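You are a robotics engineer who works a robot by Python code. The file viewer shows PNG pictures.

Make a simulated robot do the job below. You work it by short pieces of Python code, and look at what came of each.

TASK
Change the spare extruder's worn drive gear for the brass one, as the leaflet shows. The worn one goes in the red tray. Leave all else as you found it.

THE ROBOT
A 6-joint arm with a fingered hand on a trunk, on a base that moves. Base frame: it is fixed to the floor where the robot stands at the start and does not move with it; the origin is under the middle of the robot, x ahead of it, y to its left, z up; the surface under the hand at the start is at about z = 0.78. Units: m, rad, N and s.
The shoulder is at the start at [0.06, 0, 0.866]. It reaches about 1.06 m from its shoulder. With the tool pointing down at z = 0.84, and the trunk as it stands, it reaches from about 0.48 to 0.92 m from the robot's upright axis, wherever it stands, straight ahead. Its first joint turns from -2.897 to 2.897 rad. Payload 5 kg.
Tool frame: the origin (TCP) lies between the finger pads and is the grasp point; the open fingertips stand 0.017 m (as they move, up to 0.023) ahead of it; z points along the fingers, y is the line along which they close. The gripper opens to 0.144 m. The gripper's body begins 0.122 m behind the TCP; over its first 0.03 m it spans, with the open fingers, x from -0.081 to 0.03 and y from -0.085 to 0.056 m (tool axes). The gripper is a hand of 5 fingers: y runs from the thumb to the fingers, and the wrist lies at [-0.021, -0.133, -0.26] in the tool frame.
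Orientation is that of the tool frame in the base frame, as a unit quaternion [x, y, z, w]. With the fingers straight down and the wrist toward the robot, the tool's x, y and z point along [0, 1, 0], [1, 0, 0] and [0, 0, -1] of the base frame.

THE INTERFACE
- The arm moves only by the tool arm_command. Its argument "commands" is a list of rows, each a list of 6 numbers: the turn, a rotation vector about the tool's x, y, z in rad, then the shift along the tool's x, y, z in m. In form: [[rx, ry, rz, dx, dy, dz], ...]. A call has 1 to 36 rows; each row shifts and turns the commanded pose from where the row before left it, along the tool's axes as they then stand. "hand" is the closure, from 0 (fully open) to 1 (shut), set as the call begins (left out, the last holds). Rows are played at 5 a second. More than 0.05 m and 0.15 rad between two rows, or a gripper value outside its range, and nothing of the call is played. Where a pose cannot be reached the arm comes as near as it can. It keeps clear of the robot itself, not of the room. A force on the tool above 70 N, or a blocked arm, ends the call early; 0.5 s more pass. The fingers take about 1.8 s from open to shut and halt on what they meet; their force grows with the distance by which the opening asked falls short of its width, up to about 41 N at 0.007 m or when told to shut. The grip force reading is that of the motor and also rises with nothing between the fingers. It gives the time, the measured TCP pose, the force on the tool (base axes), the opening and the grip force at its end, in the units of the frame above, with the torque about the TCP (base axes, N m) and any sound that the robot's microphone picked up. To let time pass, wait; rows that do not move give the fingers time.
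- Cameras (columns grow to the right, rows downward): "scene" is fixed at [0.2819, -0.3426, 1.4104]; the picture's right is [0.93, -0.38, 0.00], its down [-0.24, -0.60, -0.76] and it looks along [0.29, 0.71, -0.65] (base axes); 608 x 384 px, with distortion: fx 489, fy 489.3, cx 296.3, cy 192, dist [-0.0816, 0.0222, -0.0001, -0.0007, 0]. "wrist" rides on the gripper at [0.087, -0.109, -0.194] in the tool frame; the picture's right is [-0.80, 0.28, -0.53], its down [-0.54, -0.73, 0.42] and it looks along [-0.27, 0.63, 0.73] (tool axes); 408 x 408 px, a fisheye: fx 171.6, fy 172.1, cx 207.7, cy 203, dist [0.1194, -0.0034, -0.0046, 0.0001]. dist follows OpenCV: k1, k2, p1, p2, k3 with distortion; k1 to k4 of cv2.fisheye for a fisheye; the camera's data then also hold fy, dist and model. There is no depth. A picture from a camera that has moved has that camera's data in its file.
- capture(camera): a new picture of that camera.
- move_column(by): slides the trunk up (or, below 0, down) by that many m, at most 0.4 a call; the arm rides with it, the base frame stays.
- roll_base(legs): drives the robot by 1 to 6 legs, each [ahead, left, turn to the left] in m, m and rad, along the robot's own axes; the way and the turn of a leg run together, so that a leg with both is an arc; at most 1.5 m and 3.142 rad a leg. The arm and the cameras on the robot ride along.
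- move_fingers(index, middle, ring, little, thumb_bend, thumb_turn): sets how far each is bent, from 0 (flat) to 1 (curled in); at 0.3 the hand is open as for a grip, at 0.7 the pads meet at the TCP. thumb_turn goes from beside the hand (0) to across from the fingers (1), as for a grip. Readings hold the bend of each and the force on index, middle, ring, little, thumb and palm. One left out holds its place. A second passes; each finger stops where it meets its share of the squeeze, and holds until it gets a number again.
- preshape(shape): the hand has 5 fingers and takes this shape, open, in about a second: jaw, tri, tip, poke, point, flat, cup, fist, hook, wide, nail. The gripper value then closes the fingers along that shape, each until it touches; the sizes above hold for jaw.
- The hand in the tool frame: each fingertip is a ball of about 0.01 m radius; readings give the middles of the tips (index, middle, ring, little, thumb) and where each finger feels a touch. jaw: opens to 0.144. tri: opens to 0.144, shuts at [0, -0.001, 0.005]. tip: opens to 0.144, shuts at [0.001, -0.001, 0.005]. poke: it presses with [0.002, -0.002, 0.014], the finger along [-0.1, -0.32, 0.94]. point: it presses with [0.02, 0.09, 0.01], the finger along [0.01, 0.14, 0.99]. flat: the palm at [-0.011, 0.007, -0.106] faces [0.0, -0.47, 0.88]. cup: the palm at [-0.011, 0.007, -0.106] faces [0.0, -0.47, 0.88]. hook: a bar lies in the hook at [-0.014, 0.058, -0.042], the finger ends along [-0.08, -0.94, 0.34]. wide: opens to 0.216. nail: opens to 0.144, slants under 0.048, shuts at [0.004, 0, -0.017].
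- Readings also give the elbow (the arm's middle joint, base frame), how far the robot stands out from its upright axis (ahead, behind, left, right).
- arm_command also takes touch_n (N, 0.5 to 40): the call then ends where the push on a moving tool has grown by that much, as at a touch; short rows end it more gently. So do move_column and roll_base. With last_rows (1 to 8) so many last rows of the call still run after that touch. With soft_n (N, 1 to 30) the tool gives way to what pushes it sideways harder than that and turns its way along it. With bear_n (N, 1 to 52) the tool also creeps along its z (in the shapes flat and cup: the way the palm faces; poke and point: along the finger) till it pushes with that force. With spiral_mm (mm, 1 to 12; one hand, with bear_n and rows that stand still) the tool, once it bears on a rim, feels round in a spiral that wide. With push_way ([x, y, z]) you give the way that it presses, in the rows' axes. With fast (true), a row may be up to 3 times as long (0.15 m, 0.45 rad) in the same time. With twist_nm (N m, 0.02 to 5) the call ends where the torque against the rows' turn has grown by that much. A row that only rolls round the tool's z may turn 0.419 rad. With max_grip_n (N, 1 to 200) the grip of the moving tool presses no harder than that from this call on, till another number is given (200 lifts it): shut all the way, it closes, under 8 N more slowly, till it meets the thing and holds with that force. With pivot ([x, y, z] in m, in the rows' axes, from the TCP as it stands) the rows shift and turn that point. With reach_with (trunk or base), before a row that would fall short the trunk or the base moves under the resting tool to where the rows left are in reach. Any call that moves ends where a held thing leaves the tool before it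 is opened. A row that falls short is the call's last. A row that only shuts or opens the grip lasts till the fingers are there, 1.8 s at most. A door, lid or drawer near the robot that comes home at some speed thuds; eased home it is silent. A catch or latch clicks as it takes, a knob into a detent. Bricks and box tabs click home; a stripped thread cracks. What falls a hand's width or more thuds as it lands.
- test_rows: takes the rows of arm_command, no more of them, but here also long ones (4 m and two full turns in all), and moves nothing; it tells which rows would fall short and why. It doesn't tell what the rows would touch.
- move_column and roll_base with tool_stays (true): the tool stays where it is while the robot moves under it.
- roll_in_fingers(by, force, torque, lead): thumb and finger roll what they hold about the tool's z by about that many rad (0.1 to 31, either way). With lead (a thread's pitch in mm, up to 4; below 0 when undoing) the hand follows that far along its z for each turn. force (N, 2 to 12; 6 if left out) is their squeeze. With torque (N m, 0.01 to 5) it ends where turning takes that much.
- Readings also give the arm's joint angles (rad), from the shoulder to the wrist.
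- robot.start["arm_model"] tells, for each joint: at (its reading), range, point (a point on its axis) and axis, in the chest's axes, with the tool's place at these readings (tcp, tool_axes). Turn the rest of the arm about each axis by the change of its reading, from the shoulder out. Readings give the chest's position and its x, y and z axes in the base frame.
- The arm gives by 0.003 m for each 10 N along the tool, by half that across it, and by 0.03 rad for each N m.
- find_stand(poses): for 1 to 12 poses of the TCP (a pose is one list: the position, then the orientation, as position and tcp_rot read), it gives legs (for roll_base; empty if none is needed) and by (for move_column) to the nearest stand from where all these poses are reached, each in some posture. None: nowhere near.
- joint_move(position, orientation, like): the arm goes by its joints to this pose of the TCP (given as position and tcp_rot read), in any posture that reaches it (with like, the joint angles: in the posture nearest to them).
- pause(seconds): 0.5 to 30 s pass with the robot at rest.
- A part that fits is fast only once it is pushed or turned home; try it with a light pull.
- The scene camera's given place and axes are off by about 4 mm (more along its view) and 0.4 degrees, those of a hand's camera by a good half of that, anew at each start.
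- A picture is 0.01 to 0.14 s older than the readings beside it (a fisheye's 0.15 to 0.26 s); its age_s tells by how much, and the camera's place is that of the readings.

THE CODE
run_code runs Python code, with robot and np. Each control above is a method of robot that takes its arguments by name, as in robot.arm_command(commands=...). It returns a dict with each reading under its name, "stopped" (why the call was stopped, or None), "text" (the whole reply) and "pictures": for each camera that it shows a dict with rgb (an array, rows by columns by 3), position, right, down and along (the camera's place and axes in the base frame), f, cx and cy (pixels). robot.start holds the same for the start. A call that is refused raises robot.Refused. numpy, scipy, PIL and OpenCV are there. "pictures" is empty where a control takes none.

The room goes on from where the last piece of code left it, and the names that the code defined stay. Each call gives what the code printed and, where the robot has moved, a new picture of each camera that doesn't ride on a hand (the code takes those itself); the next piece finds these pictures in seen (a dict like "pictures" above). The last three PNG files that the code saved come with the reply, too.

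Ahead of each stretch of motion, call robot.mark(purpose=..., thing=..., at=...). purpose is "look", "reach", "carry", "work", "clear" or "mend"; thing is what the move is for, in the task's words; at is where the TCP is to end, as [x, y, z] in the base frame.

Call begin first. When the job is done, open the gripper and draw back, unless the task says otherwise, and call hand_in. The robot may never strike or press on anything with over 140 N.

Request:
begin()

```text
The code runs in /workdir/runs/start0.
time_s: 0.0
position: [0.4682, 0.2676, 0.9864]
tcp_rot: [0.707, 0.707, 0.0, -0.001]
contact_force: [0.7, 0.5, 0.5]
torque: [0.01, -0.05, -0.03]
width: 0.1437
finger_force: 0.1
shape: jaw
bend: [0.3, 0.3, 0.3, 0.3, 0.3, 0.97]
finger forces: [0.0, 0.0, 0.0, 0.1, 0.0, 0.0]
fingertips: [[0.0088, 0.0815, 0.0052], [-0.0162, 0.0822, 0.0064], [-0.0384, 0.0818, -0.0004], [-0.0613, 0.0797, -0.0258], [0.0003, -0.0826, 0.003]]
joint angles: [-0.73, -0.232, 0.0, 1.829, -0.826, 1.274, 0.501]
elbow: [0.0313, -0.0298, 1.2188]
trunk travel left (down, up): [-0.275, 0.315]
robot x, y, heading: [-0.0028, 0.002, 0.002]
stands out: [0.575, 0.319, 0.373, 0.319]
chest position: [0.0015, -0.0, 0.8661]
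chest axes: [[1.0, 0.0, -0.0003], [0.0, 1.0, -0.0009], [0.0003, 0.0009, 1.0]]
at 0 s; pictures: scene
```

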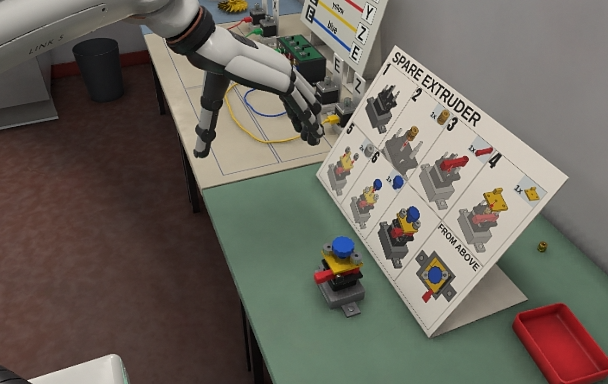

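```python
from PIL import Image
import cv2
print(robot.start.keys())
print(robot.start['arm_model'])
s=robot.capture(camera='scene')
print(s['text'])
p=s['pictures']['scene']
print({k:v for k,v in p.items() if k!='rgb'})
im=Image.fromarray(p['rgb'])
im.save('scene0.png')
im.crop((300,30,580,350)).resize((1260,1440),Image.LANCZOS).save('a.png')
im.crop((290,220,400,330)).resize((990,990),Image.BICUBIC).save('b.png')
w=robot.capture(camera='wrist')
q=w['pictures']['wrist']
print({k:v for k,v in q.items() if k!='rgb'})
Image.fromarray(q['rgb']).resize((1224,1224),Image.BICUBIC).save('c.png')
```

```text
dict_keys(['stopped', 'text', 'time_s', 'position', 'tcp_rot', 'contact_force', 'torque', 'width', 'finger_force', 'shape', 'bend', 'finger forces', 'fingertips', 'joint angles', 'elbow', 'trunk travel left (down, up)', 'robot x, y, heading', 'stands out', 'chest position', 'chest axes', 'pictures', 'arm_model'])
{'at': [-0.73025, -0.2323, 0.0, 1.82963, -0.82589, 1.27392, 0.50143], 'range': [[-2.86234, 2.86234], [-1.46608, 2.05949], [0.0, 0.0], [0.03491, 2.56563], [-2.86234, 2.86234], [-2.86234, 2.86234], [-3.00197, 3.00197]], 'point': [[0.0598, -0.0006, -0.1714], [0.0597, -0.0008, 0.0003], [0.0415, -0.0172, 0.1035], [0.0274, -0.03, 0.3535], [0.1259, 0.0582, 0.3892], [0.3337, 0.2442, 0.382], [0.3758, 0.2443, 0.3261]], 'axis': [[0.0003, 0.0009, -1.0], [-0.6671, 0.745, 0.0005], [0.0, 0.0, 0.0], [-0.6671, 0.745, 0.0005], [0.7447, 0.6669, -0.0258], [-0.0315, 0.7601, -0.649], [0.6019, 0.0011, -0.7986]], 'slides': [False, False, False, False, False, False, False], 'tcp': [0.467, 0.2659, 0.1219], 'tool_axes': [[-0.0002, 1.0, 0.0012], [1.0, 0.0002, 0.0001], [0.0001, 0.0012, -1.0]]}
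taken
{'position': array([ 0.2819, -0.3426,  1.4104]), 'right': array([ 0.9254, -0.3791,  0.    ]), 'down': array([-0.2447, -0.5973, -0.7638]), 'along': array([ 0.2895,  0.7068, -0.6455]), 'f': 489.0, 'cx': 296.3, 'cy': 192.0, 'fy': 489.3, 'dist': array([-0.0816,  0.0222, -0.0001, -0.0007,  0.    ]), 'model': 'radial', 'age_s': 0.125}
{'position': array([0.3585, 0.3548, 1.181 ]), 'right': array([ 0.2833, -0.7967,  0.5339]), 'down': array([-0.7259, -0.542 , -0.4235]), 'along': array([ 0.6268, -0.2676, -0.7319]), 'f': 171.6, 'cx': 207.7, 'cy': 203.0, 'fy': 172.1, 'dist': array([ 1.194e-01, -3.400e-03, -4.600e-03,  1.000e-04]), 'model': 'fisheye', 'age_s': 0.172}
at 0 s; pictures: a.png, b.png, c.png
```

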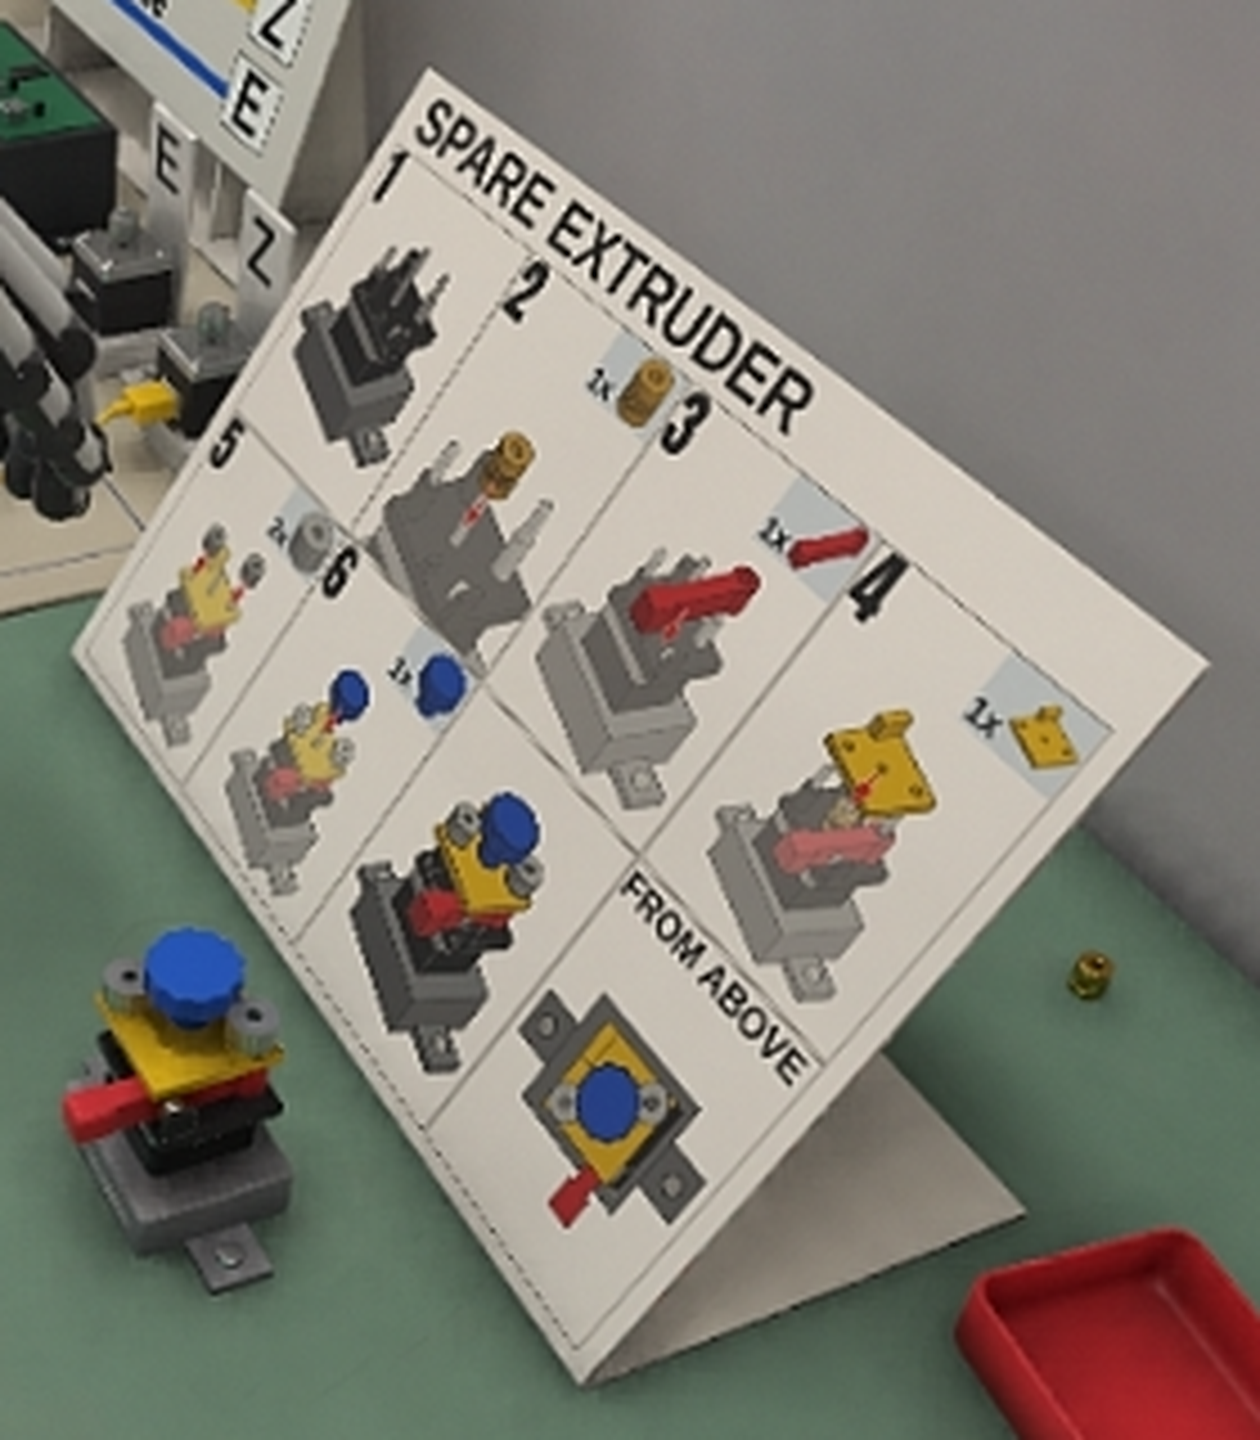

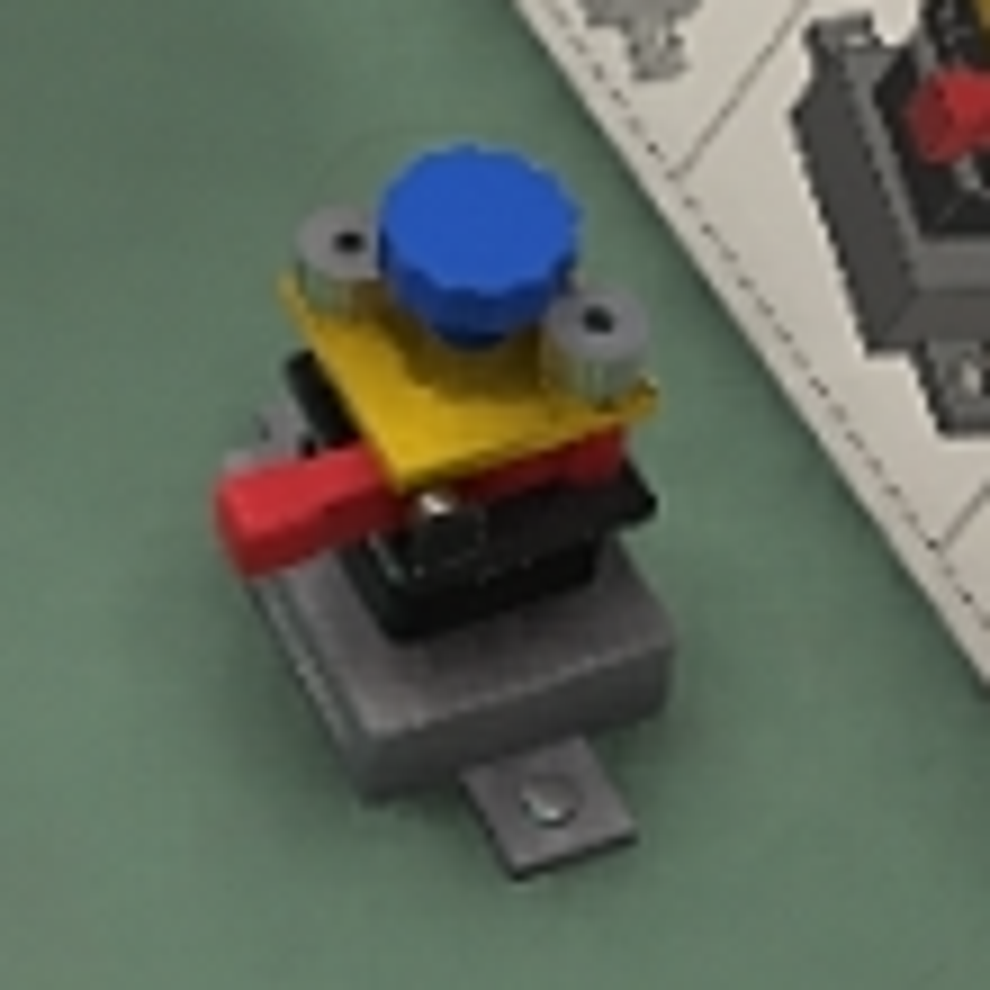

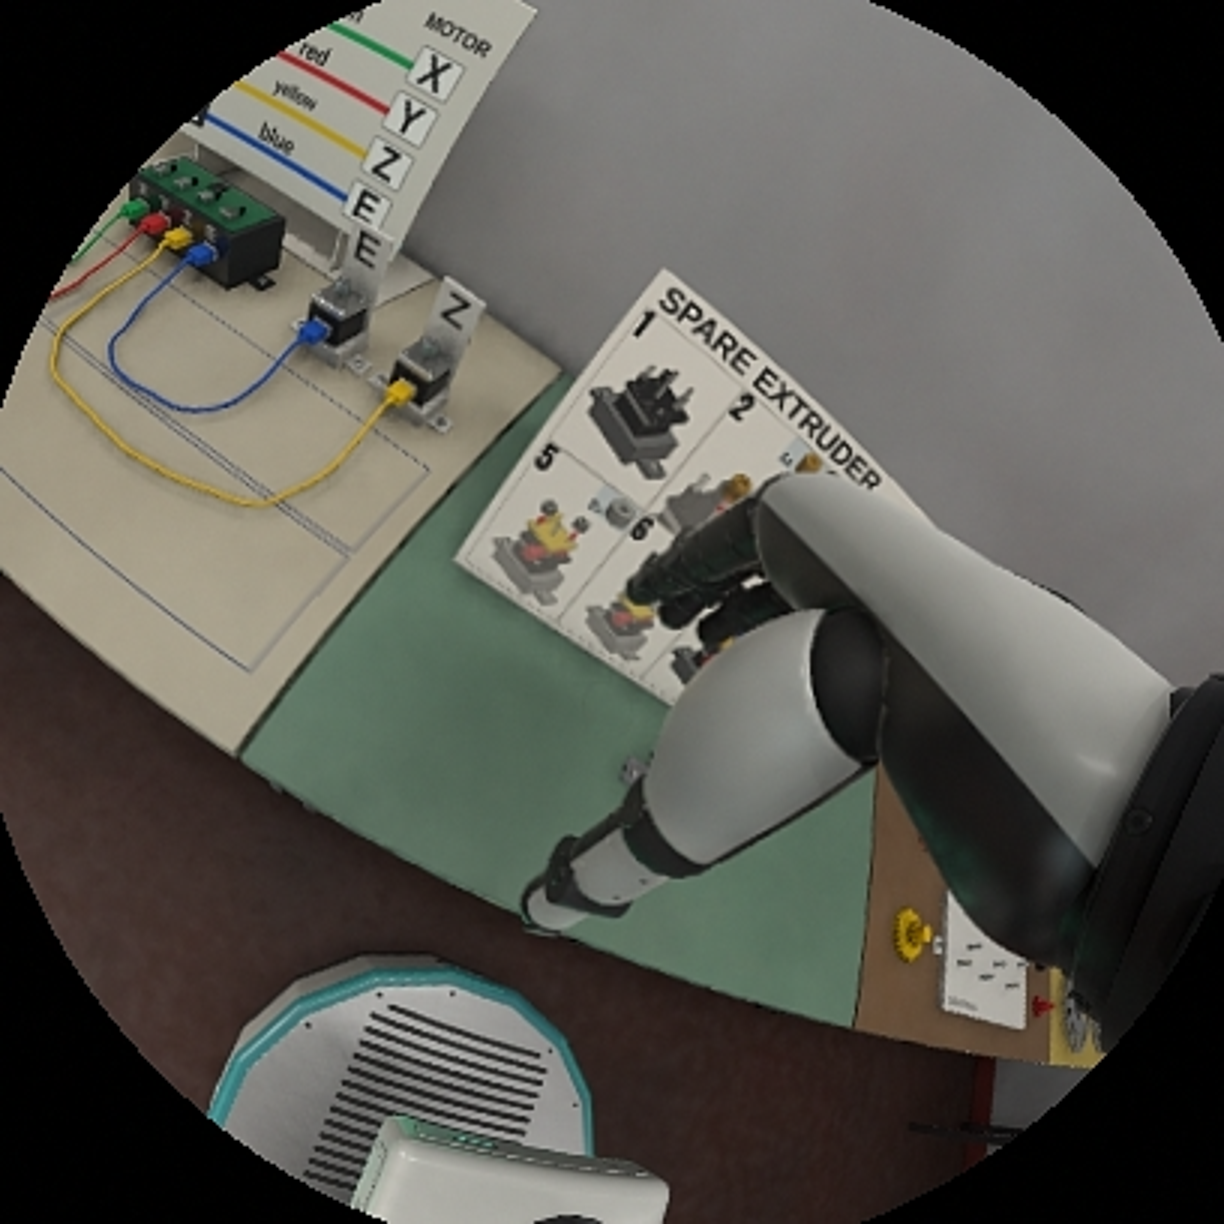

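```python
from scipy.spatial.transform import Rotation as Rot
def K(p): return np.array([[p['f'],0,p['cx']],[0,p['fy'],p['cy']],[0,0,1.]])
def Rm(p):
    R=np.stack([p['right'],p['down'],p['along']],1)
    u,_,v=np.linalg.svd(R); return u@v
def ray(p,u,v):
    pt=np.array([[[u,v]]],float)
    if p['model']=='fisheye': n=cv2.fisheye.undistortPoints(pt,K(p),np.array(p['dist'],float))[0,0]
    else: n=cv2.undistortPoints(pt,K(p),np.array(p['dist'],float))[0,0]
    d=Rm(p)@np.array([n[0],n[1],1.]); return d/np.linalg.norm(d)
def onz(p,u,v,z):
    d=ray(p,u,v); return p['position']+d*(z-p['position'][2])/d[2]
def proj(p,X):
    X=np.atleast_2d(np.array(X,float)); c=(X-p['position'])@Rm(p)
    if p['model']=='fisheye':
        r=np.hypot(c[:,0],c[:,1]); th=np.arctan2(r,c[:,2]); k=p['dist']
        td=th*(1+k[0]*th**2+k[1]*th**4+k[2]*th**6+k[3]*th**8)
        s=td/np.maximum(r,1e-12)
        return np.stack([p['f']*c[:,0]*s+p['cx'],p['fy']*c[:,1]*s+p['cy']],1)
    x=c[:,0]/c[:,2];y=c[:,1]/c[:,2];r2=x*x+y*y;k1,k2,p1,p2,k3=p['dist']
    f=1+k1*r2+k2*r2**2+k3*r2**3
    xd=x*f+2*p1*x*y+p2*(r2+2*x*x); yd=y*f+p1*(r2+2*y*y)+2*p2*x*y
    return np.stack([p['f']*xd+p['cx'],p['fy']*yd+p['cy']],1)
def avg(cam,n=8):
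    a=[robot.capture(camera=cam)['pictures'][cam] for i in range(n)]
    p=dict(a[-1]); p['rgb']=np.mean([x['rgb'].astype(float) for x in a],0); 
    print('noise',np.std([x['rgb'].astype(float) for x in a],0).mean())
    return p
def crop(p,x0,y0,x1,y1,sc,name,gam=1.0,grid=10,pts=None):
    im=np.clip(p['rgb'].astype(float)/255,0,1)**gam*255
    W=int((x1-x0)*sc);H=int((y1-y0)*sc)
    mx,my=np.meshgrid(np.arange(W)/sc+x0,np.arange(H)/sc+y0)
    o=cv2.remap(im.astype(np.float32),mx.astype(np.float32),my.astype(np.float32),cv2.INTER_CUBIC)
    o=np.ascontiguousarray(np.clip(o,0,255).astype(np.uint8))
    if grid:
        for x in range(int(np.ceil(x0/grid)*grid),int(x1),grid):
            X=int((x-x0)*sc); cv2.line(o,(X,0),(X,10),(255,255,0),1); cv2.putText(o,str(x),(X+2,22),0,0.4,(255,255,0),1)
        for y in range(int(np.ceil(y0/grid)*grid),int(y1),grid):
            Y=int((y-y0)*sc); cv2.line(o,(0,Y),(10,Y),(255,255,0),1); cv2.putText(o,str(y),(12,Y+4),0,0.4,(255,255,0),1)
    if pts is not None:
        for u,v in pts: cv2.circle(o,(int(round((u-x0)*sc)),int(round((v-y0)*sc))),2,(255,0,255),-1)
    if name: Image.fromarray(o).save(name)
    return o
S0=avg('scene',12)
W0=avg('wrist',8)
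print(robot.capture(camera='scene')['text'])
for nm,(u,v) in dict(leafBL=(316,175),leafBR=(429.5,337.5),leafback=(527.5,299),gear=(542,250),tray=(514,327),tab=(351,309),edge1=(202,189),edge2=(272,383)).items():
    print(nm,onz(S0,u,v,0.78).round(4))
src=np.float32([[395,45],[568.5,177],[429.5,337.5],[316,175]])
un=cv2.undistortPoints(src[:,None].astype(float),K(S0),S0['dist'])[:,0]
Wd,Hd=1800,1250
Hm=cv2.getPerspectiveTransform(np.float32([[0,0],[Wd,0],[Wd,Hd],[0,Hd]]),un.astype(np.float32))
gx,gy=np.meshgrid(np.arange(Wd),np.arange(Hd))
g=np.stack([gx.ravel(),gy.ravel(),np.ones(gx.size)],1)@Hm.T
g=g/g[:,2:]
uv=proj(S0,g@Rm(S0).T+S0['position']).reshape(Hd,Wd,2).astype(np.float32)
o=cv2.remap(S0['rgb'].astype(np.float32),uv[...,0],uv[...,1],cv2.INTER_LANCZOS4)
Image.fromarray(np.clip(o,0,255).astype(np.uint8)).save('a.png')
crop(S0,305,228,375,325,13,'b.png',0.7)
crop(S0,525,232,560,262,25,'c.png',0.8,5)
```

```text
noise 0.7162062014588971
noise 2.3066603140862614
taken
leafBL [0.6234 0.3829 0.78  ]
leafBR [ 0.6212 -0.0388  0.78  ]
leafback [ 0.8089 -0.0415  0.78  ]
gear [0.91   0.0329 0.78  ]
tray [ 0.7519 -0.075   0.78  ]
tab [0.5365 0.0531 0.78  ]
edge1 [0.3922 0.4284 0.78  ]
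edge2 [ 0.3793 -0.0167  0.78  ]
at 0 s; pictures: a.png, b.png, c.png
```

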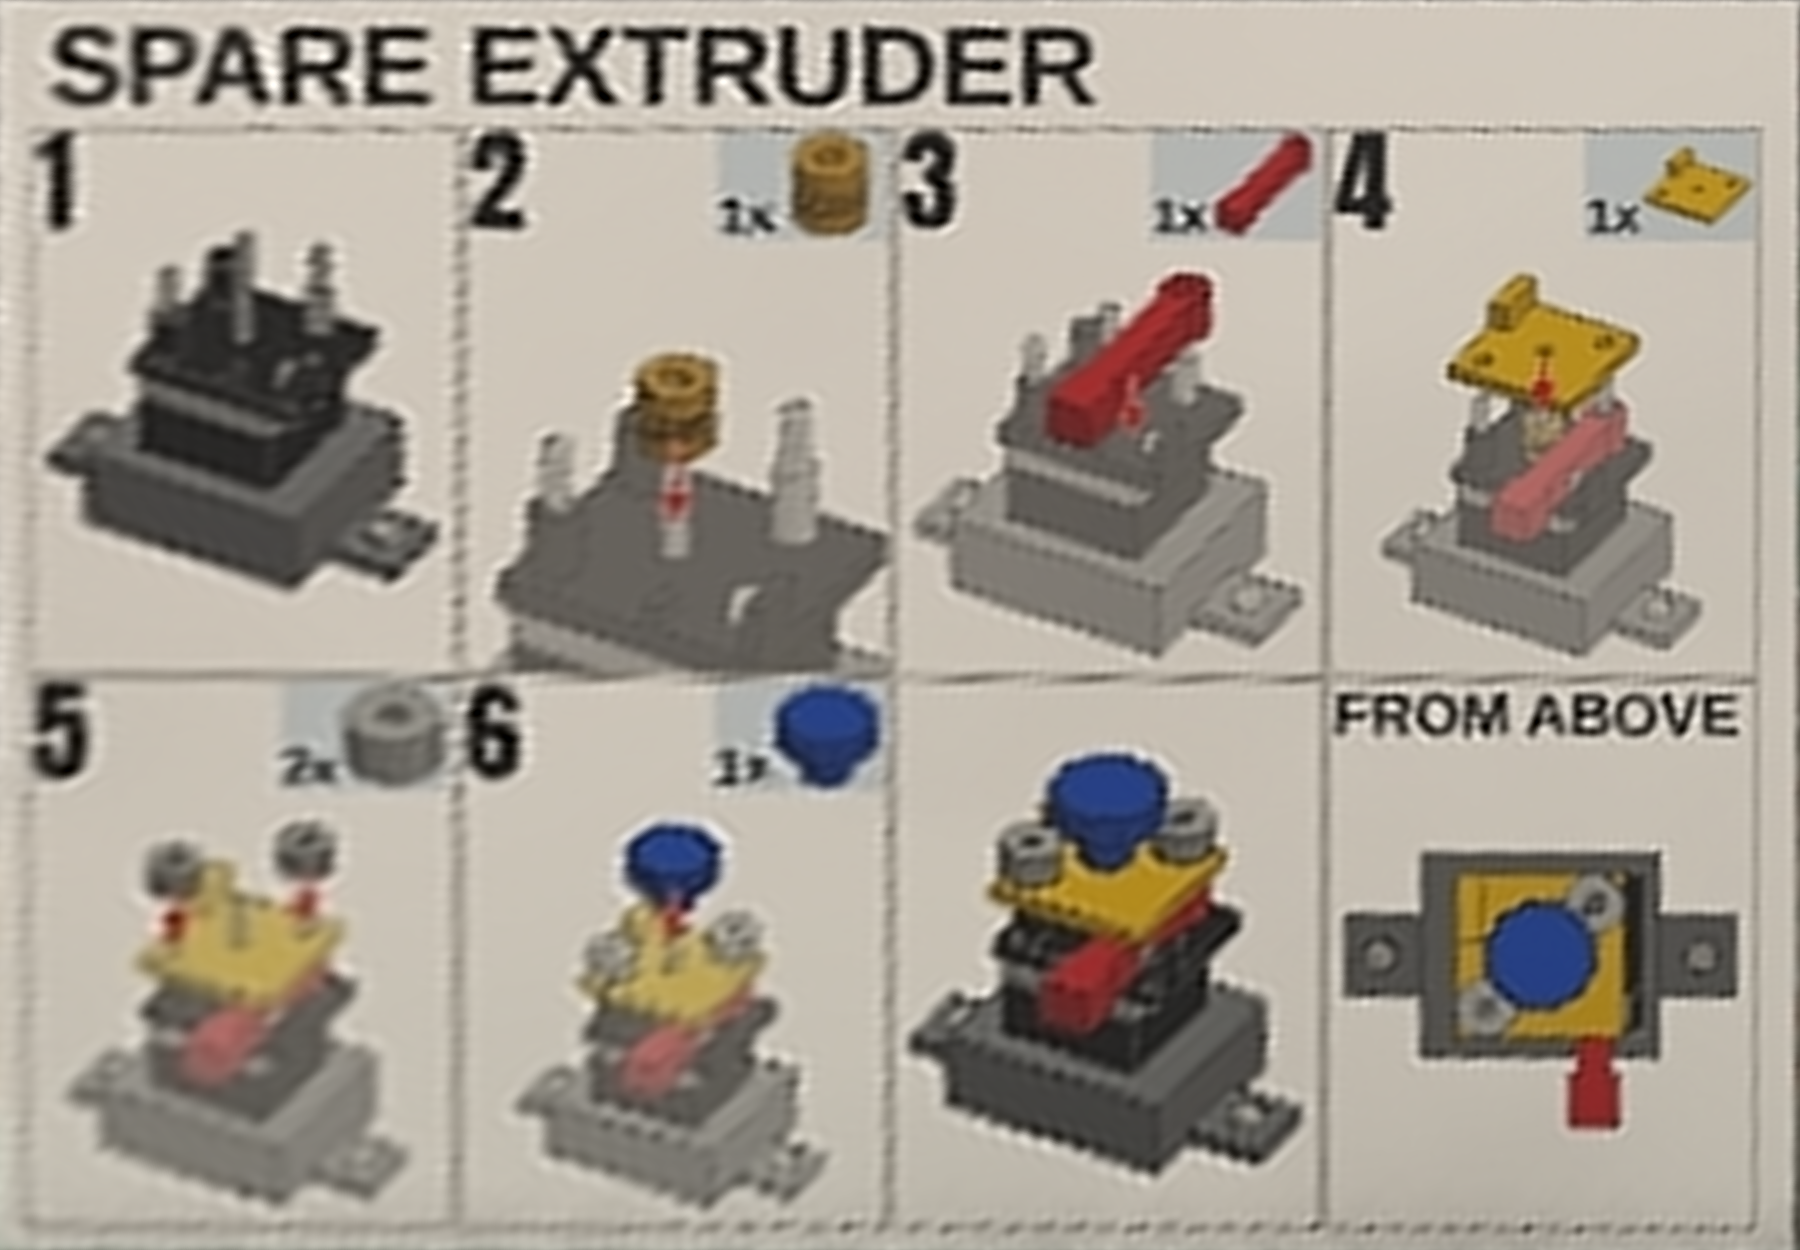

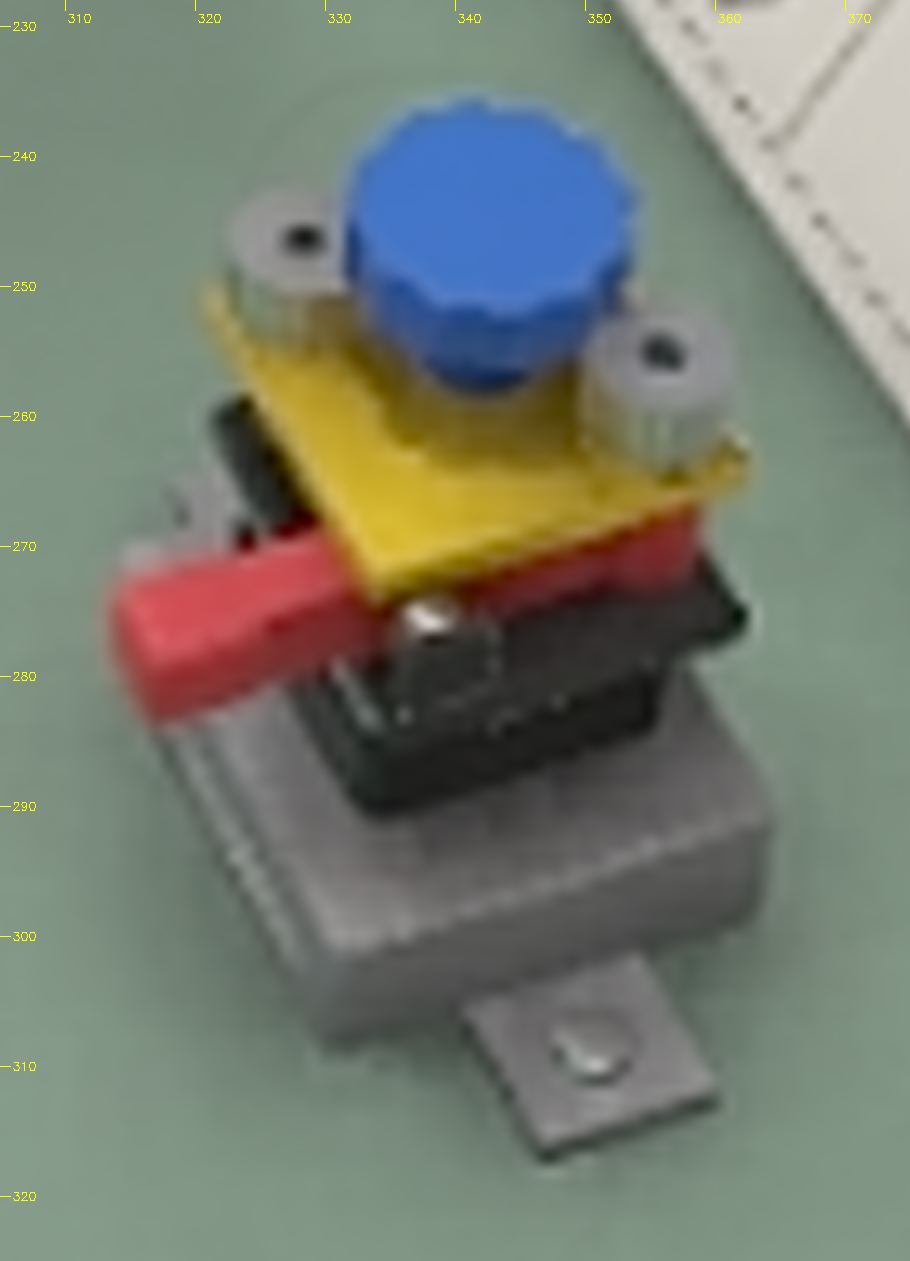

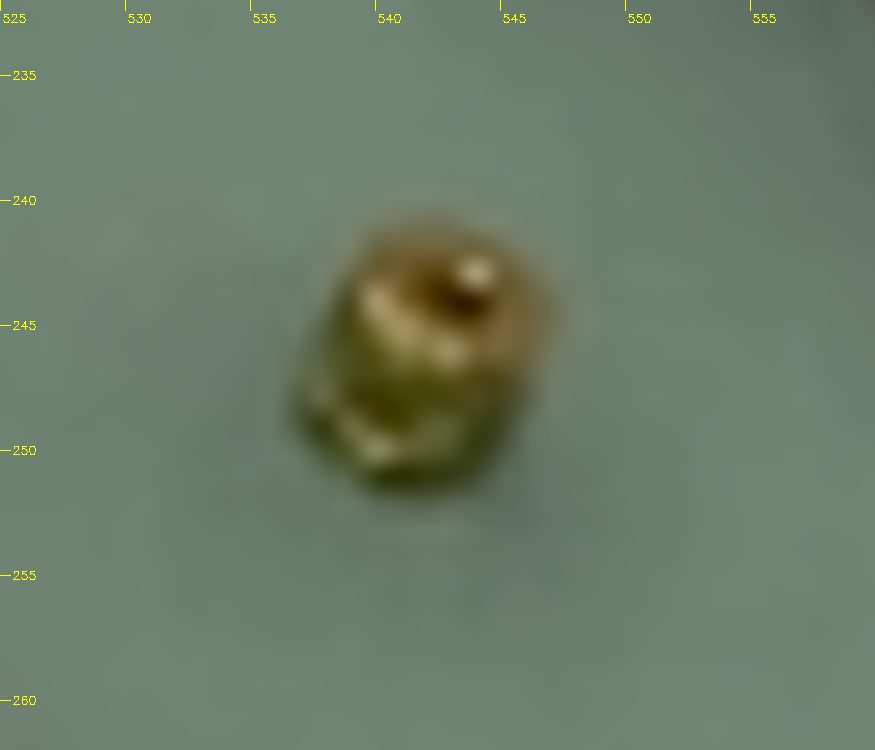

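```python
def tri(obs):
    A=np.zeros((3,3));b=np.zeros(3)
    for p,(u,v) in obs:
        d=ray(p,u,v);M=np.eye(3)-np.outer(d,d);A+=M;b+=M@p['position']
    X=np.linalg.solve(A,b)
    return X,[ (proj(p,X)[0]-uv).round(2) for p,uv in obs]
crop(W0,140,80,260,270,7,'a.png',0.8)
crop(S0,440,150,608,384,6,'b.png',0.8)
crop(S0,190,30,420,280,5,'c.png',0.8)
```

```text
at 0 s; pictures: a.png, b.png, c.png
```

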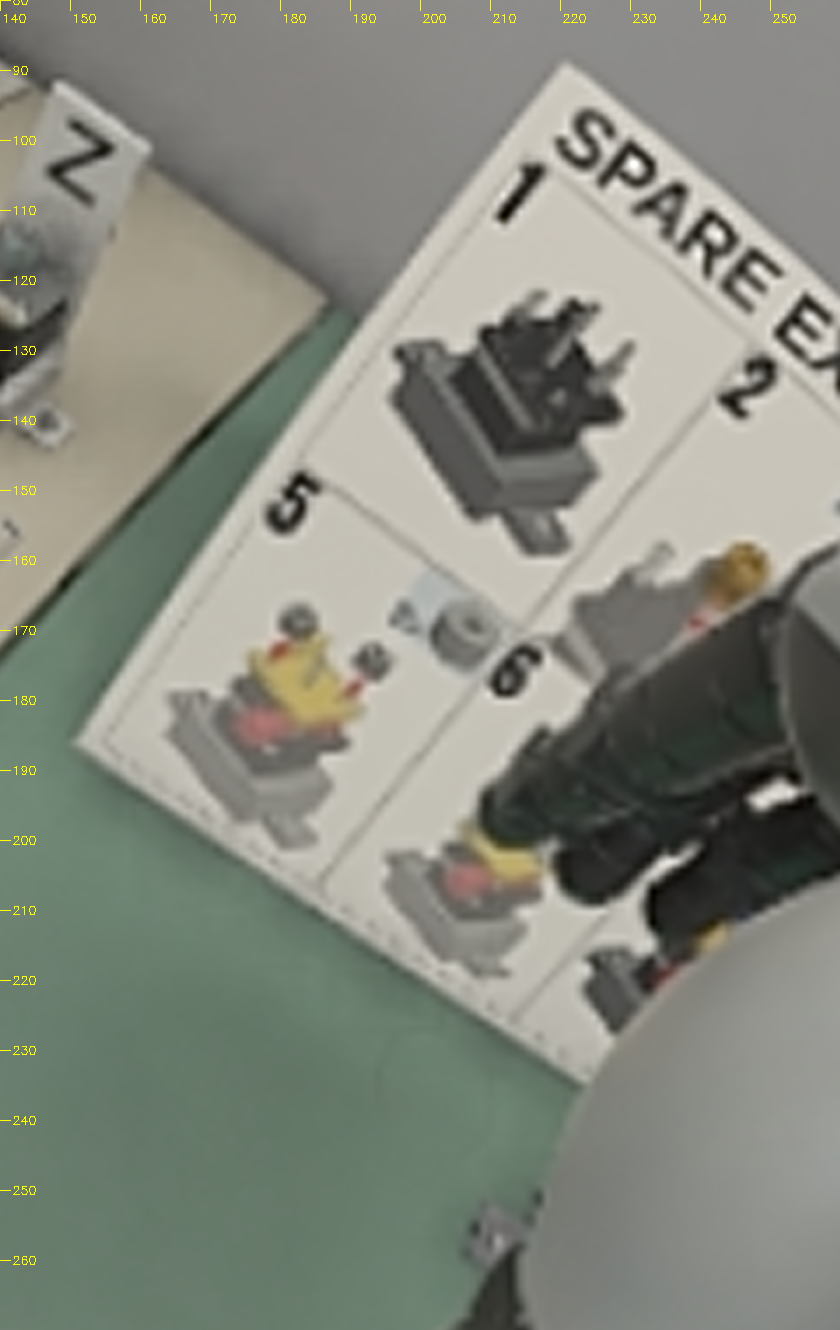

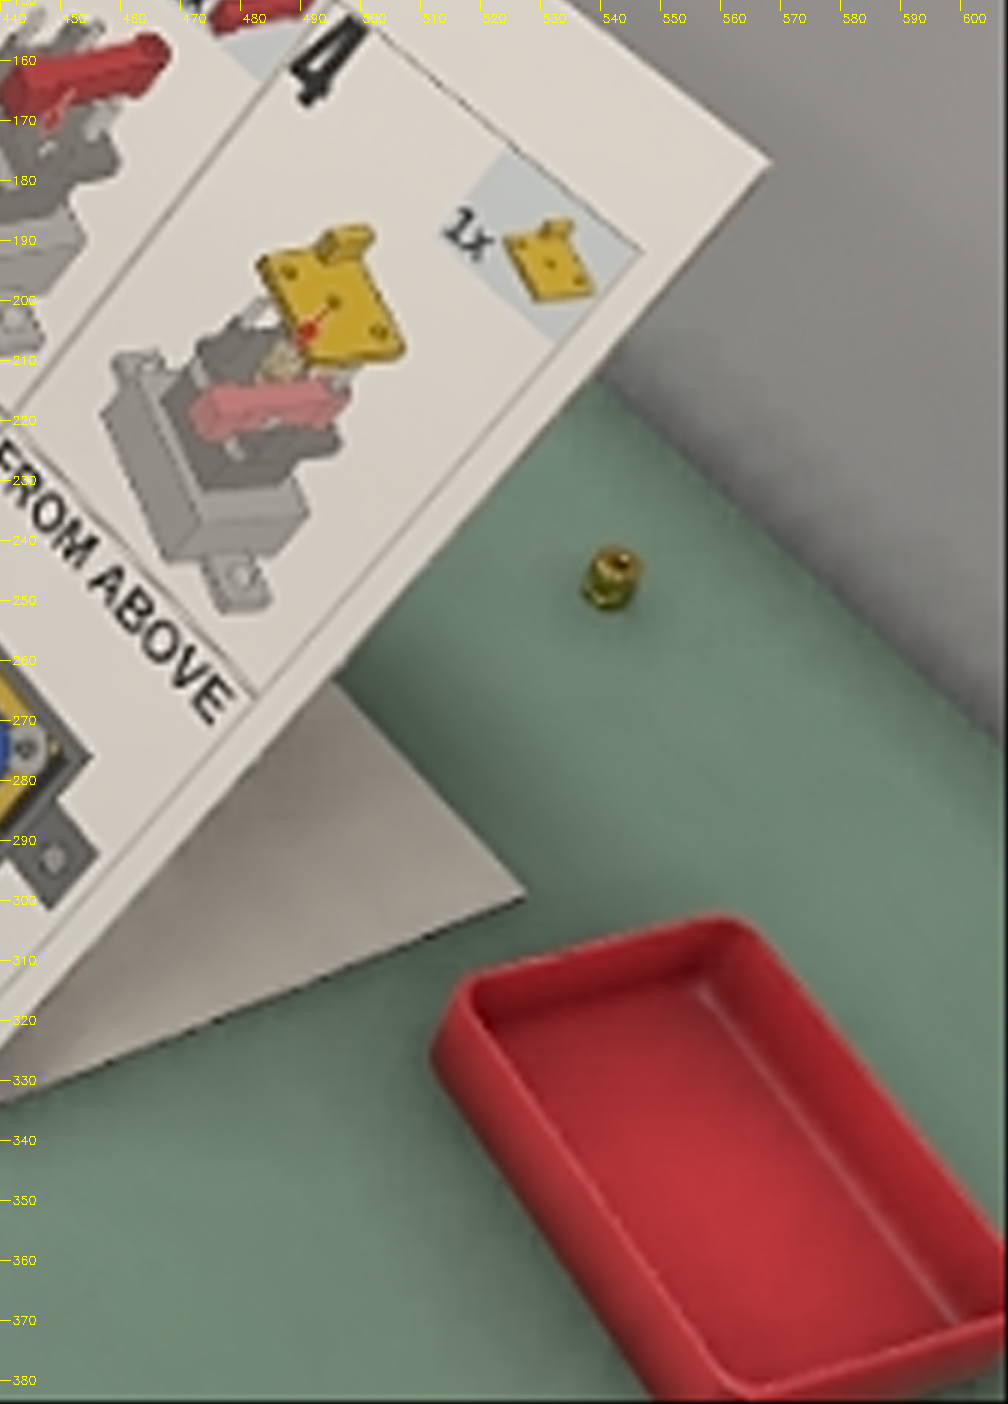

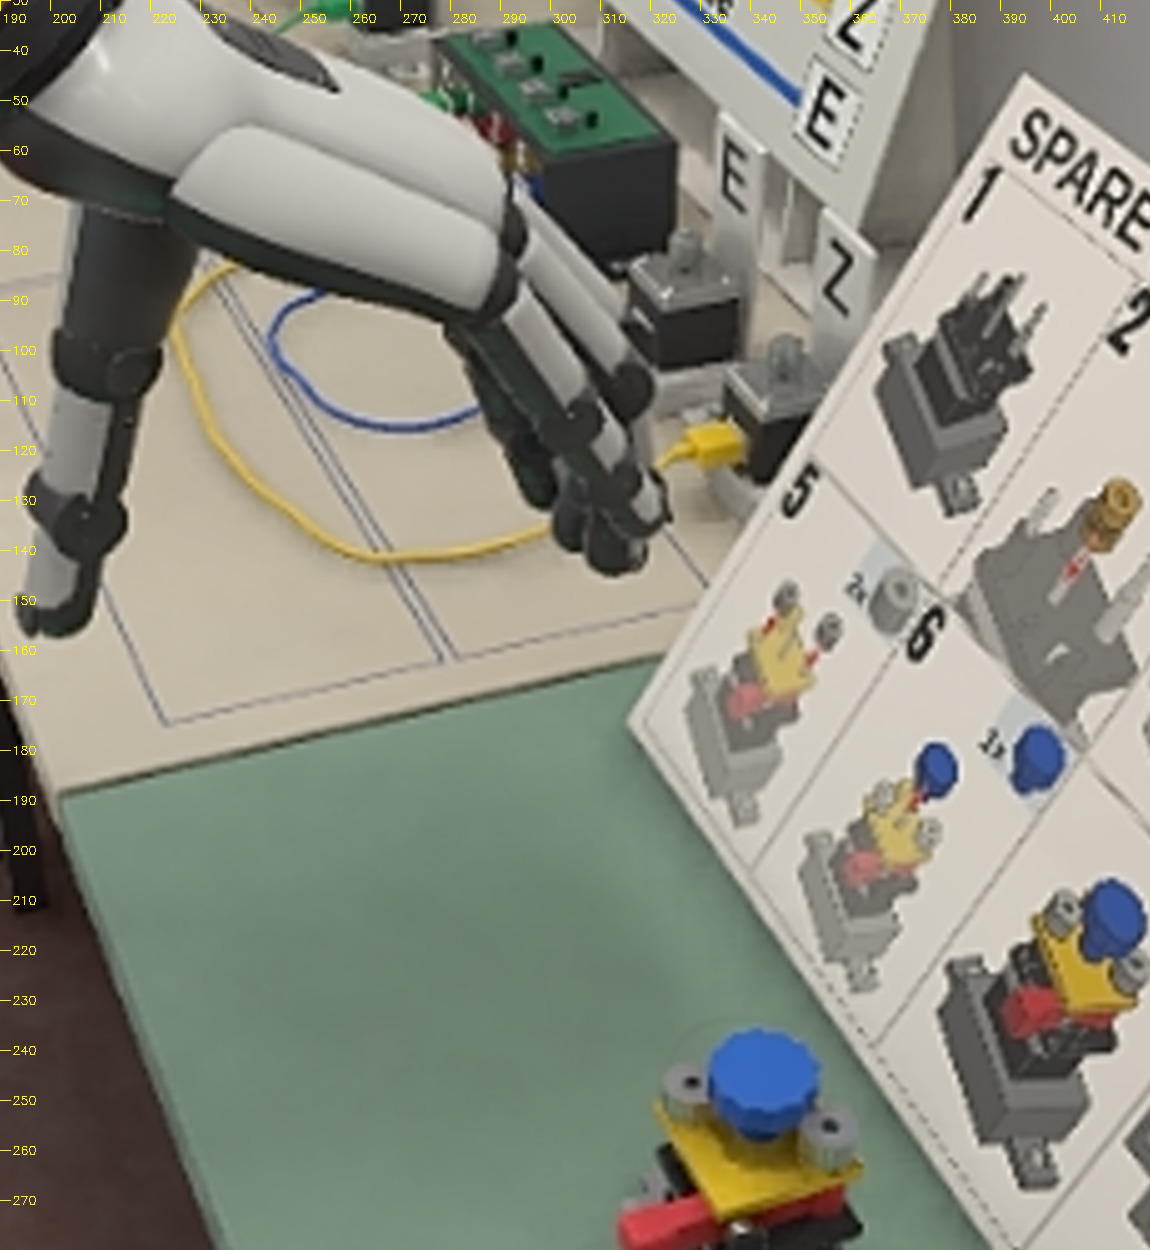

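```python
print('TL',tri([(S0,(394.8,44.3)),(W0,(220.7,88.3))]))
print('BL',tri([(S0,(315.2,174.3)),(W0,(150,186))]))
print('corner',tri([(S0,(223,175)),(W0,(250/3-.33,670/3-.33))]))
print('tableedge',tri([(S0,(201.5,188.5)),(W0,(240/3-.33,755/3-.33))]))
for nm,(u,v,z) in dict(wall1=(540,213,.78),wall2=(606,274,.78),trayA=(517,313,.805),trayB=(561,302,.805),trayC=(563,382,.805),gear=(541,248.3,.78),geartop=(542.8,243.8,.795)).items():
    print(nm,onz(S0,u,v,z).round(4))
for z in (0.98,1.0,1.02,1.04): print(z,onz(S0,568.5,177,z))
for nm,(u,v,z) in dict(baseBL=(329.5,308.8,.78),baseBR=(363.3,298.3,.78),tabL=(346.5,317.3,.78),tabR=(360,312.8,.78),screw=(350.6,308.5,.785)).items():
    print(nm,onz(S0,u,v,z).round(4))
for z in (.85,.86,.87,.88,.89): print(z,'knob',onz(S0,342.7,244.2,z).round(4),'nutA',onz(S0,328.2,246.5,z).round(4),'nutB',onz(S0,355.8,255.5,z).round(4))
print(onz(W0,210.5,257,.785))
r=robot.start
Rt=Rot.from_quat(r['tcp_rot']).as_matrix()
tips=np.array(r['fingertips'])@Rt.T+r['position']
print(proj(S0,tips),proj(W0,tips))
```

```text
TL (array([0.77216129, 0.37713992, 1.04789303]), [array([ 0.32, -1.64]), array([-0.48,  1.24])])
BL (array([0.62503386, 0.38234925, 0.78612521]), [array([ 1.68, -1.66]), array([-0.83,  1.63])])
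corner (array([0.44982853, 0.45871805, 0.77943975]), [array([ 2.44, -1.07]), array([-1.49,  2.13])])
tableedge (array([0.39638898, 0.42921594, 0.7811563 ]), [array([ 2.37, -0.67]), array([-1.46,  1.97])])
wall1 [0.978  0.1102 0.78  ]
wall2 [ 0.9738 -0.0553  0.78  ]
trayA [ 0.7546 -0.0676  0.805 ]
trayB [ 0.833  -0.0793  0.805 ]
trayC [ 0.7358 -0.1825  0.805 ]
gear [0.9113 0.0368 0.78  ]
geartop [0.9073 0.035  0.795 ]
0.98 [0.85378355 0.00990043 0.98      ]
1.0 [ 0.82720903 -0.0064797   1.        ]
1.02 [ 0.80063452 -0.02285983  1.02      ]
1.04 [ 0.77406    -0.03923997  1.04      ]
baseBL [0.5055 0.0663 0.78  ]
baseBR [0.5641 0.0641 0.78  ]
tabL [0.523  0.0418 0.78  ]
tabR [0.5461 0.0413 0.78  ]
screw [0.5343 0.051  0.785 ]
0.85 knob [0.5527 0.1252 0.85  ] nutA [0.5294 0.1294 0.85  ] nutB [0.5607 0.0959 0.85  ]
0.86 knob [0.5479 0.1168 0.86  ] nutA [0.525 0.121 0.86 ] nutB [0.5557 0.088  0.86  ]
0.87 knob [0.543  0.1085 0.87  ] nutA [0.5206 0.1125 0.87  ] nutB [0.5508 0.0802 0.87  ]
0.88 knob [0.5382 0.1001 0.88  ] nutA [0.5161 0.1041 0.88  ] nutB [0.5458 0.0724 0.88  ]
0.89 knob [0.5334 0.0918 0.89  ] nutA [0.5117 0.0957 0.89  ] nutB [0.5408 0.0646 0.89  ]
[0.54239145 0.14515732 0.785     ]
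[[304.40903523 125.77936023]
 [310.96226014 134.23420741]
 [316.56602085 137.98770375]
 [322.07624092 132.02423963]
 [206.68974429 149.65271143]] [[213.6082968  196.02691176]
 [224.72550605 204.12021419]
 [236.82224826 209.57550416]
 [256.53919841 211.72287964]
 [183.11931783 298.95460136]]
at 0 s; pictures: none, as the robot has not moved
```

```python
import time, pickle
LOG=[]
def Rz(deg):
    # fingers down; tool y turned by deg from base +x
    a=np.radians(deg); y=np.array([np.cos(a),np.sin(a),0]); z=np.array([0,0,-1.]); return np.stack([np.cross(y,z),y,z],1)
ST=dict(r=robot.start)
def pose(r=None):
    r=r or ST['r']; return np.array(r['position'],float),Rot.from_quat(r['tcp_rot']).as_matrix()
CMD=list(pose())
def show(r,full=False):
    ST['r']=r; LOG.append({k:v for k,v in r.items() if k!='pictures'})
    if full: print(r['text']); return r
    p,R=pose(r)
    print('t',r['time_s'],'pos',p,'yaw %.2f'%np.degrees(np.arctan2(R[1,1],R[0,1])),'tilt',np.degrees(R[:2,2]).round(2),'F',r['contact_force'],'T',r['torque'],'w',r['width'],'ff',r['finger forces'],'stop',r['stopped'])
    return r
def tipsW(r=None):
    r=r or ST['r']; p,R=pose(r); return np.array(r['fingertips'])@R.T+p
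def rows_from(poses,start=None):
    p,R=start or CMD; rows=[]
    for q,Q in poses:
        rows.append(list(Rot.from_matrix(R.T@Q).as_rotvec())+list(R.T@(q-p))); p,R=q,Q
    return [[float(x) for x in r] for r in rows]
def path(way,Rend=None,step=0.035,rstep=0.12,start=None,blend=0.03,nmin=2,rspan=(0,1)):
    p0,R0=start or CMD
    Rend=R0 if Rend is None else Rend
    P=[np.array(p0,float)]+[np.array(w,float) for w in way]
    pts=[P[0]]
    for i in range(1,len(P)-1):
        a,b,c=P[i-1],P[i],P[i+1]
        la,lc=np.linalg.norm(b-a),np.linalg.norm(c-b)
        s=b-(b-a)/la*min(blend,la*(0.5 if i>1 else 0.6)); e=b+(c-b)/lc*min(blend,lc*(0.5 if i<len(P)-2 else 0.6))
        for t in np.linspace(0,1,12): pts.append((1-t)**2*s+2*t*(1-t)*b+t*t*e)
    pts.append(P[-1]); pts=np.array(pts)
    d=np.r_[0,np.cumsum(np.linalg.norm(np.diff(pts,axis=0),axis=1))]; L=d[-1]
    rv=Rot.from_matrix(R0.T@Rend).as_rotvec(); A=np.linalg.norm(rv)
    n=max(nmin,int(np.ceil(max(L/step,A/rstep/(rspan[1]-rspan[0]))*1.35)))
    t=(np.arange(n)+.5)/n; v=np.minimum(1,np.sin(np.pi/2*np.minimum(np.minimum(t,1-t)/0.33,1))); s=np.cumsum(v)/v.sum()
    out=[]
    for x in s:
        q=np.array([np.interp(x*L,d,pts[:,k]) for k in range(3)]) if L>1e-9 else pts[0]
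        f=np.clip((x-rspan[0])/(rspan[1]-rspan[0]),0,1)
        out.append((q,R0@Rot.from_rotvec(rv*f).as_matrix()))
    return out
def play(poses,full=False,**kw):
    rows=rows_from(poses)
    r=robot.arm_command(commands=rows,**kw); show(r,full)
    if r['stopped'] or 'bear_n' in kw or 'soft_n' in kw: CMD[:]=pose(r)
    else: CMD[:]=poses[-1]
    return r
def go(way,R=None,step=0.035,rstep=0.12,blend=0.03,nmin=2,rspan=(0,1),hold=0,**kw):
    ps=path(way,R,step,rstep,blend=blend,nmin=nmin,rspan=rspan); ps+= [ps[-1]]*hold
    return play(ps,**kw)
VIEWS={'W0':W0,'S0':S0}
def look(name,n=6):
    w=avg('wrist',n); s=avg('scene',n)
    w['state']=s['state']={k:v for k,v in ST['r'].items() if k!='pictures'}
    VIEWS['W'+name]=w; VIEWS['S'+name]=s; return w,s
W0['state']=S0['state']={k:v for k,v in robot.start.items() if k!='pictures'}
tgt=np.array([0.541,0.096,0.935])
print(robot.test_rows(commands=rows_from(path([tgt],Rz(0))))['text'])
robot.mark(purpose='reach',thing='blue knob',at=[0.541,0.096,0.885])
r=show(robot.preshape(shape='tip'),True)
```

```text
every row is in reach
fingertips at the last pose, as now bent (base frame): [[0.621, 0.104, 0.931], [0.622, 0.079, 0.93], [0.623, 0.056, 0.936], [0.62, 0.034, 0.962], [0.457, 0.095, 0.933]]
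time_s: 0.9
position: [0.4675, 0.2676, 0.9882]
tcp_rot: [0.708, 0.707, -0.001, 0.0]
contact_force: [0.2, -0.2, 1.2]
torque: [0.0, -0.02, -0.02]
width: 0.14
finger_force: 0.1
shape: tip
bend: [0.32, 0.9, 0.94, 0.93, 0.31, 0.97]
finger forces: [0.0, 0.1, 0.0, 0.1, 0.1, 0.0]
fingertips: [[0.0012, 0.0759, 0.0053], [-0.0128, -0.0051, -0.0606], [-0.0371, -0.0101, -0.0761], [-0.0519, -0.013, -0.081], [0.0003, -0.0826, 0.003]]
joint angles: [-0.731, -0.232, 0.0, 1.827, -0.829, 1.278, 0.501]
elbow: [0.0313, -0.0298, 1.2188]
trunk travel left (down, up): [-0.275, 0.315]
robot x, y, heading: [-0.0028, 0.002, 0.002]
stands out: [0.557, 0.319, 0.373, 0.319]
chest position: [0.0014, -0.0, 0.8661]
chest axes: [[1.0, 0.0, -0.0003], [0.0, 1.0, -0.0009], [0.0003, 0.0009, 1.0]]
at 1 s; pictures: scene
```

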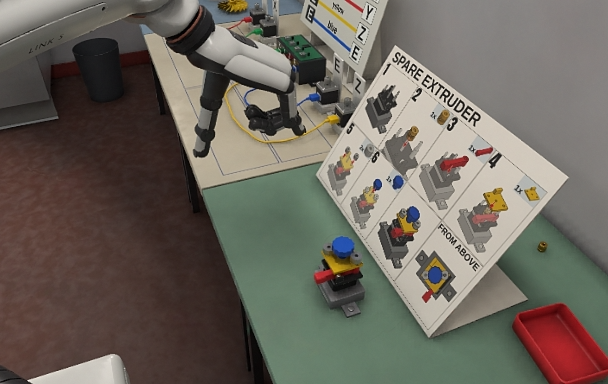

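```python
w,s=look('1')
r=go([[0.541,0.096,0.925]],Rz(0),hand=0.55,full=True)
w,s=look('2')
crop(w,0,0,408,408,3,'a.png',0.8,50)
c=proj(w,[0.541,0.096,0.85])[0]; print(c)
crop(w,c[0]-55,c[1]-55,c[0]+55,c[1]+55,10,'b.png',0.7,10,proj(w,tipsW()[[0,4]]))
crop(s,280,170,400,320,8,'c.png',0.7,10,proj(s,tipsW()[[0,4]]))
```

```text
noise 3.206850615383723
noise 0.6634413991981567
time_s: 2.9
position: [0.5407, 0.0955, 0.9255]
tcp_rot: [0.706, 0.708, 0.0, -0.003]
contact_force: [0.8, -0.8, 0.4]
torque: [0.01, -0.01, 0.01]
width: 0.062
finger_force: 0.0
shape: tip
bend: [0.52, 0.93, 0.95, 0.96, 0.54, 1.0]
finger forces: [0.1, 0.0, 0.1, 0.0, 0.0, 0.0]
fingertips: [[-0.0008, 0.041, 0.0061], [-0.0132, -0.0054, -0.0672], [-0.0348, -0.0105, -0.0791], [-0.052, -0.012, -0.0883], [-0.0008, -0.0425, 0.004]]
joint angles: [-0.206, -0.269, 0.0, 2.009, -0.41, 0.904, 0.051]
elbow: [0.0043, -0.0098, 1.2144]
joints allow a turn about the tool's z of: [2.269, -2.094]
trunk travel left (down, up): [-0.275, 0.315]
robot x, y, heading: [-0.0028, 0.002, 0.002]
stands out: [0.614, 0.319, 0.319, 0.319]
chest position: [0.0016, -0.0003, 0.8661]
chest axes: [[1.0, 0.0, -0.0005], [0.0, 1.0, -0.0005], [0.0005, 0.0005, 1.0]]
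noise 3.242060803238698
noise 0.6627266735883063
[181.13983785 249.65481331]
at 3 s; pictures: scene, a.png, b.png, c.png
```

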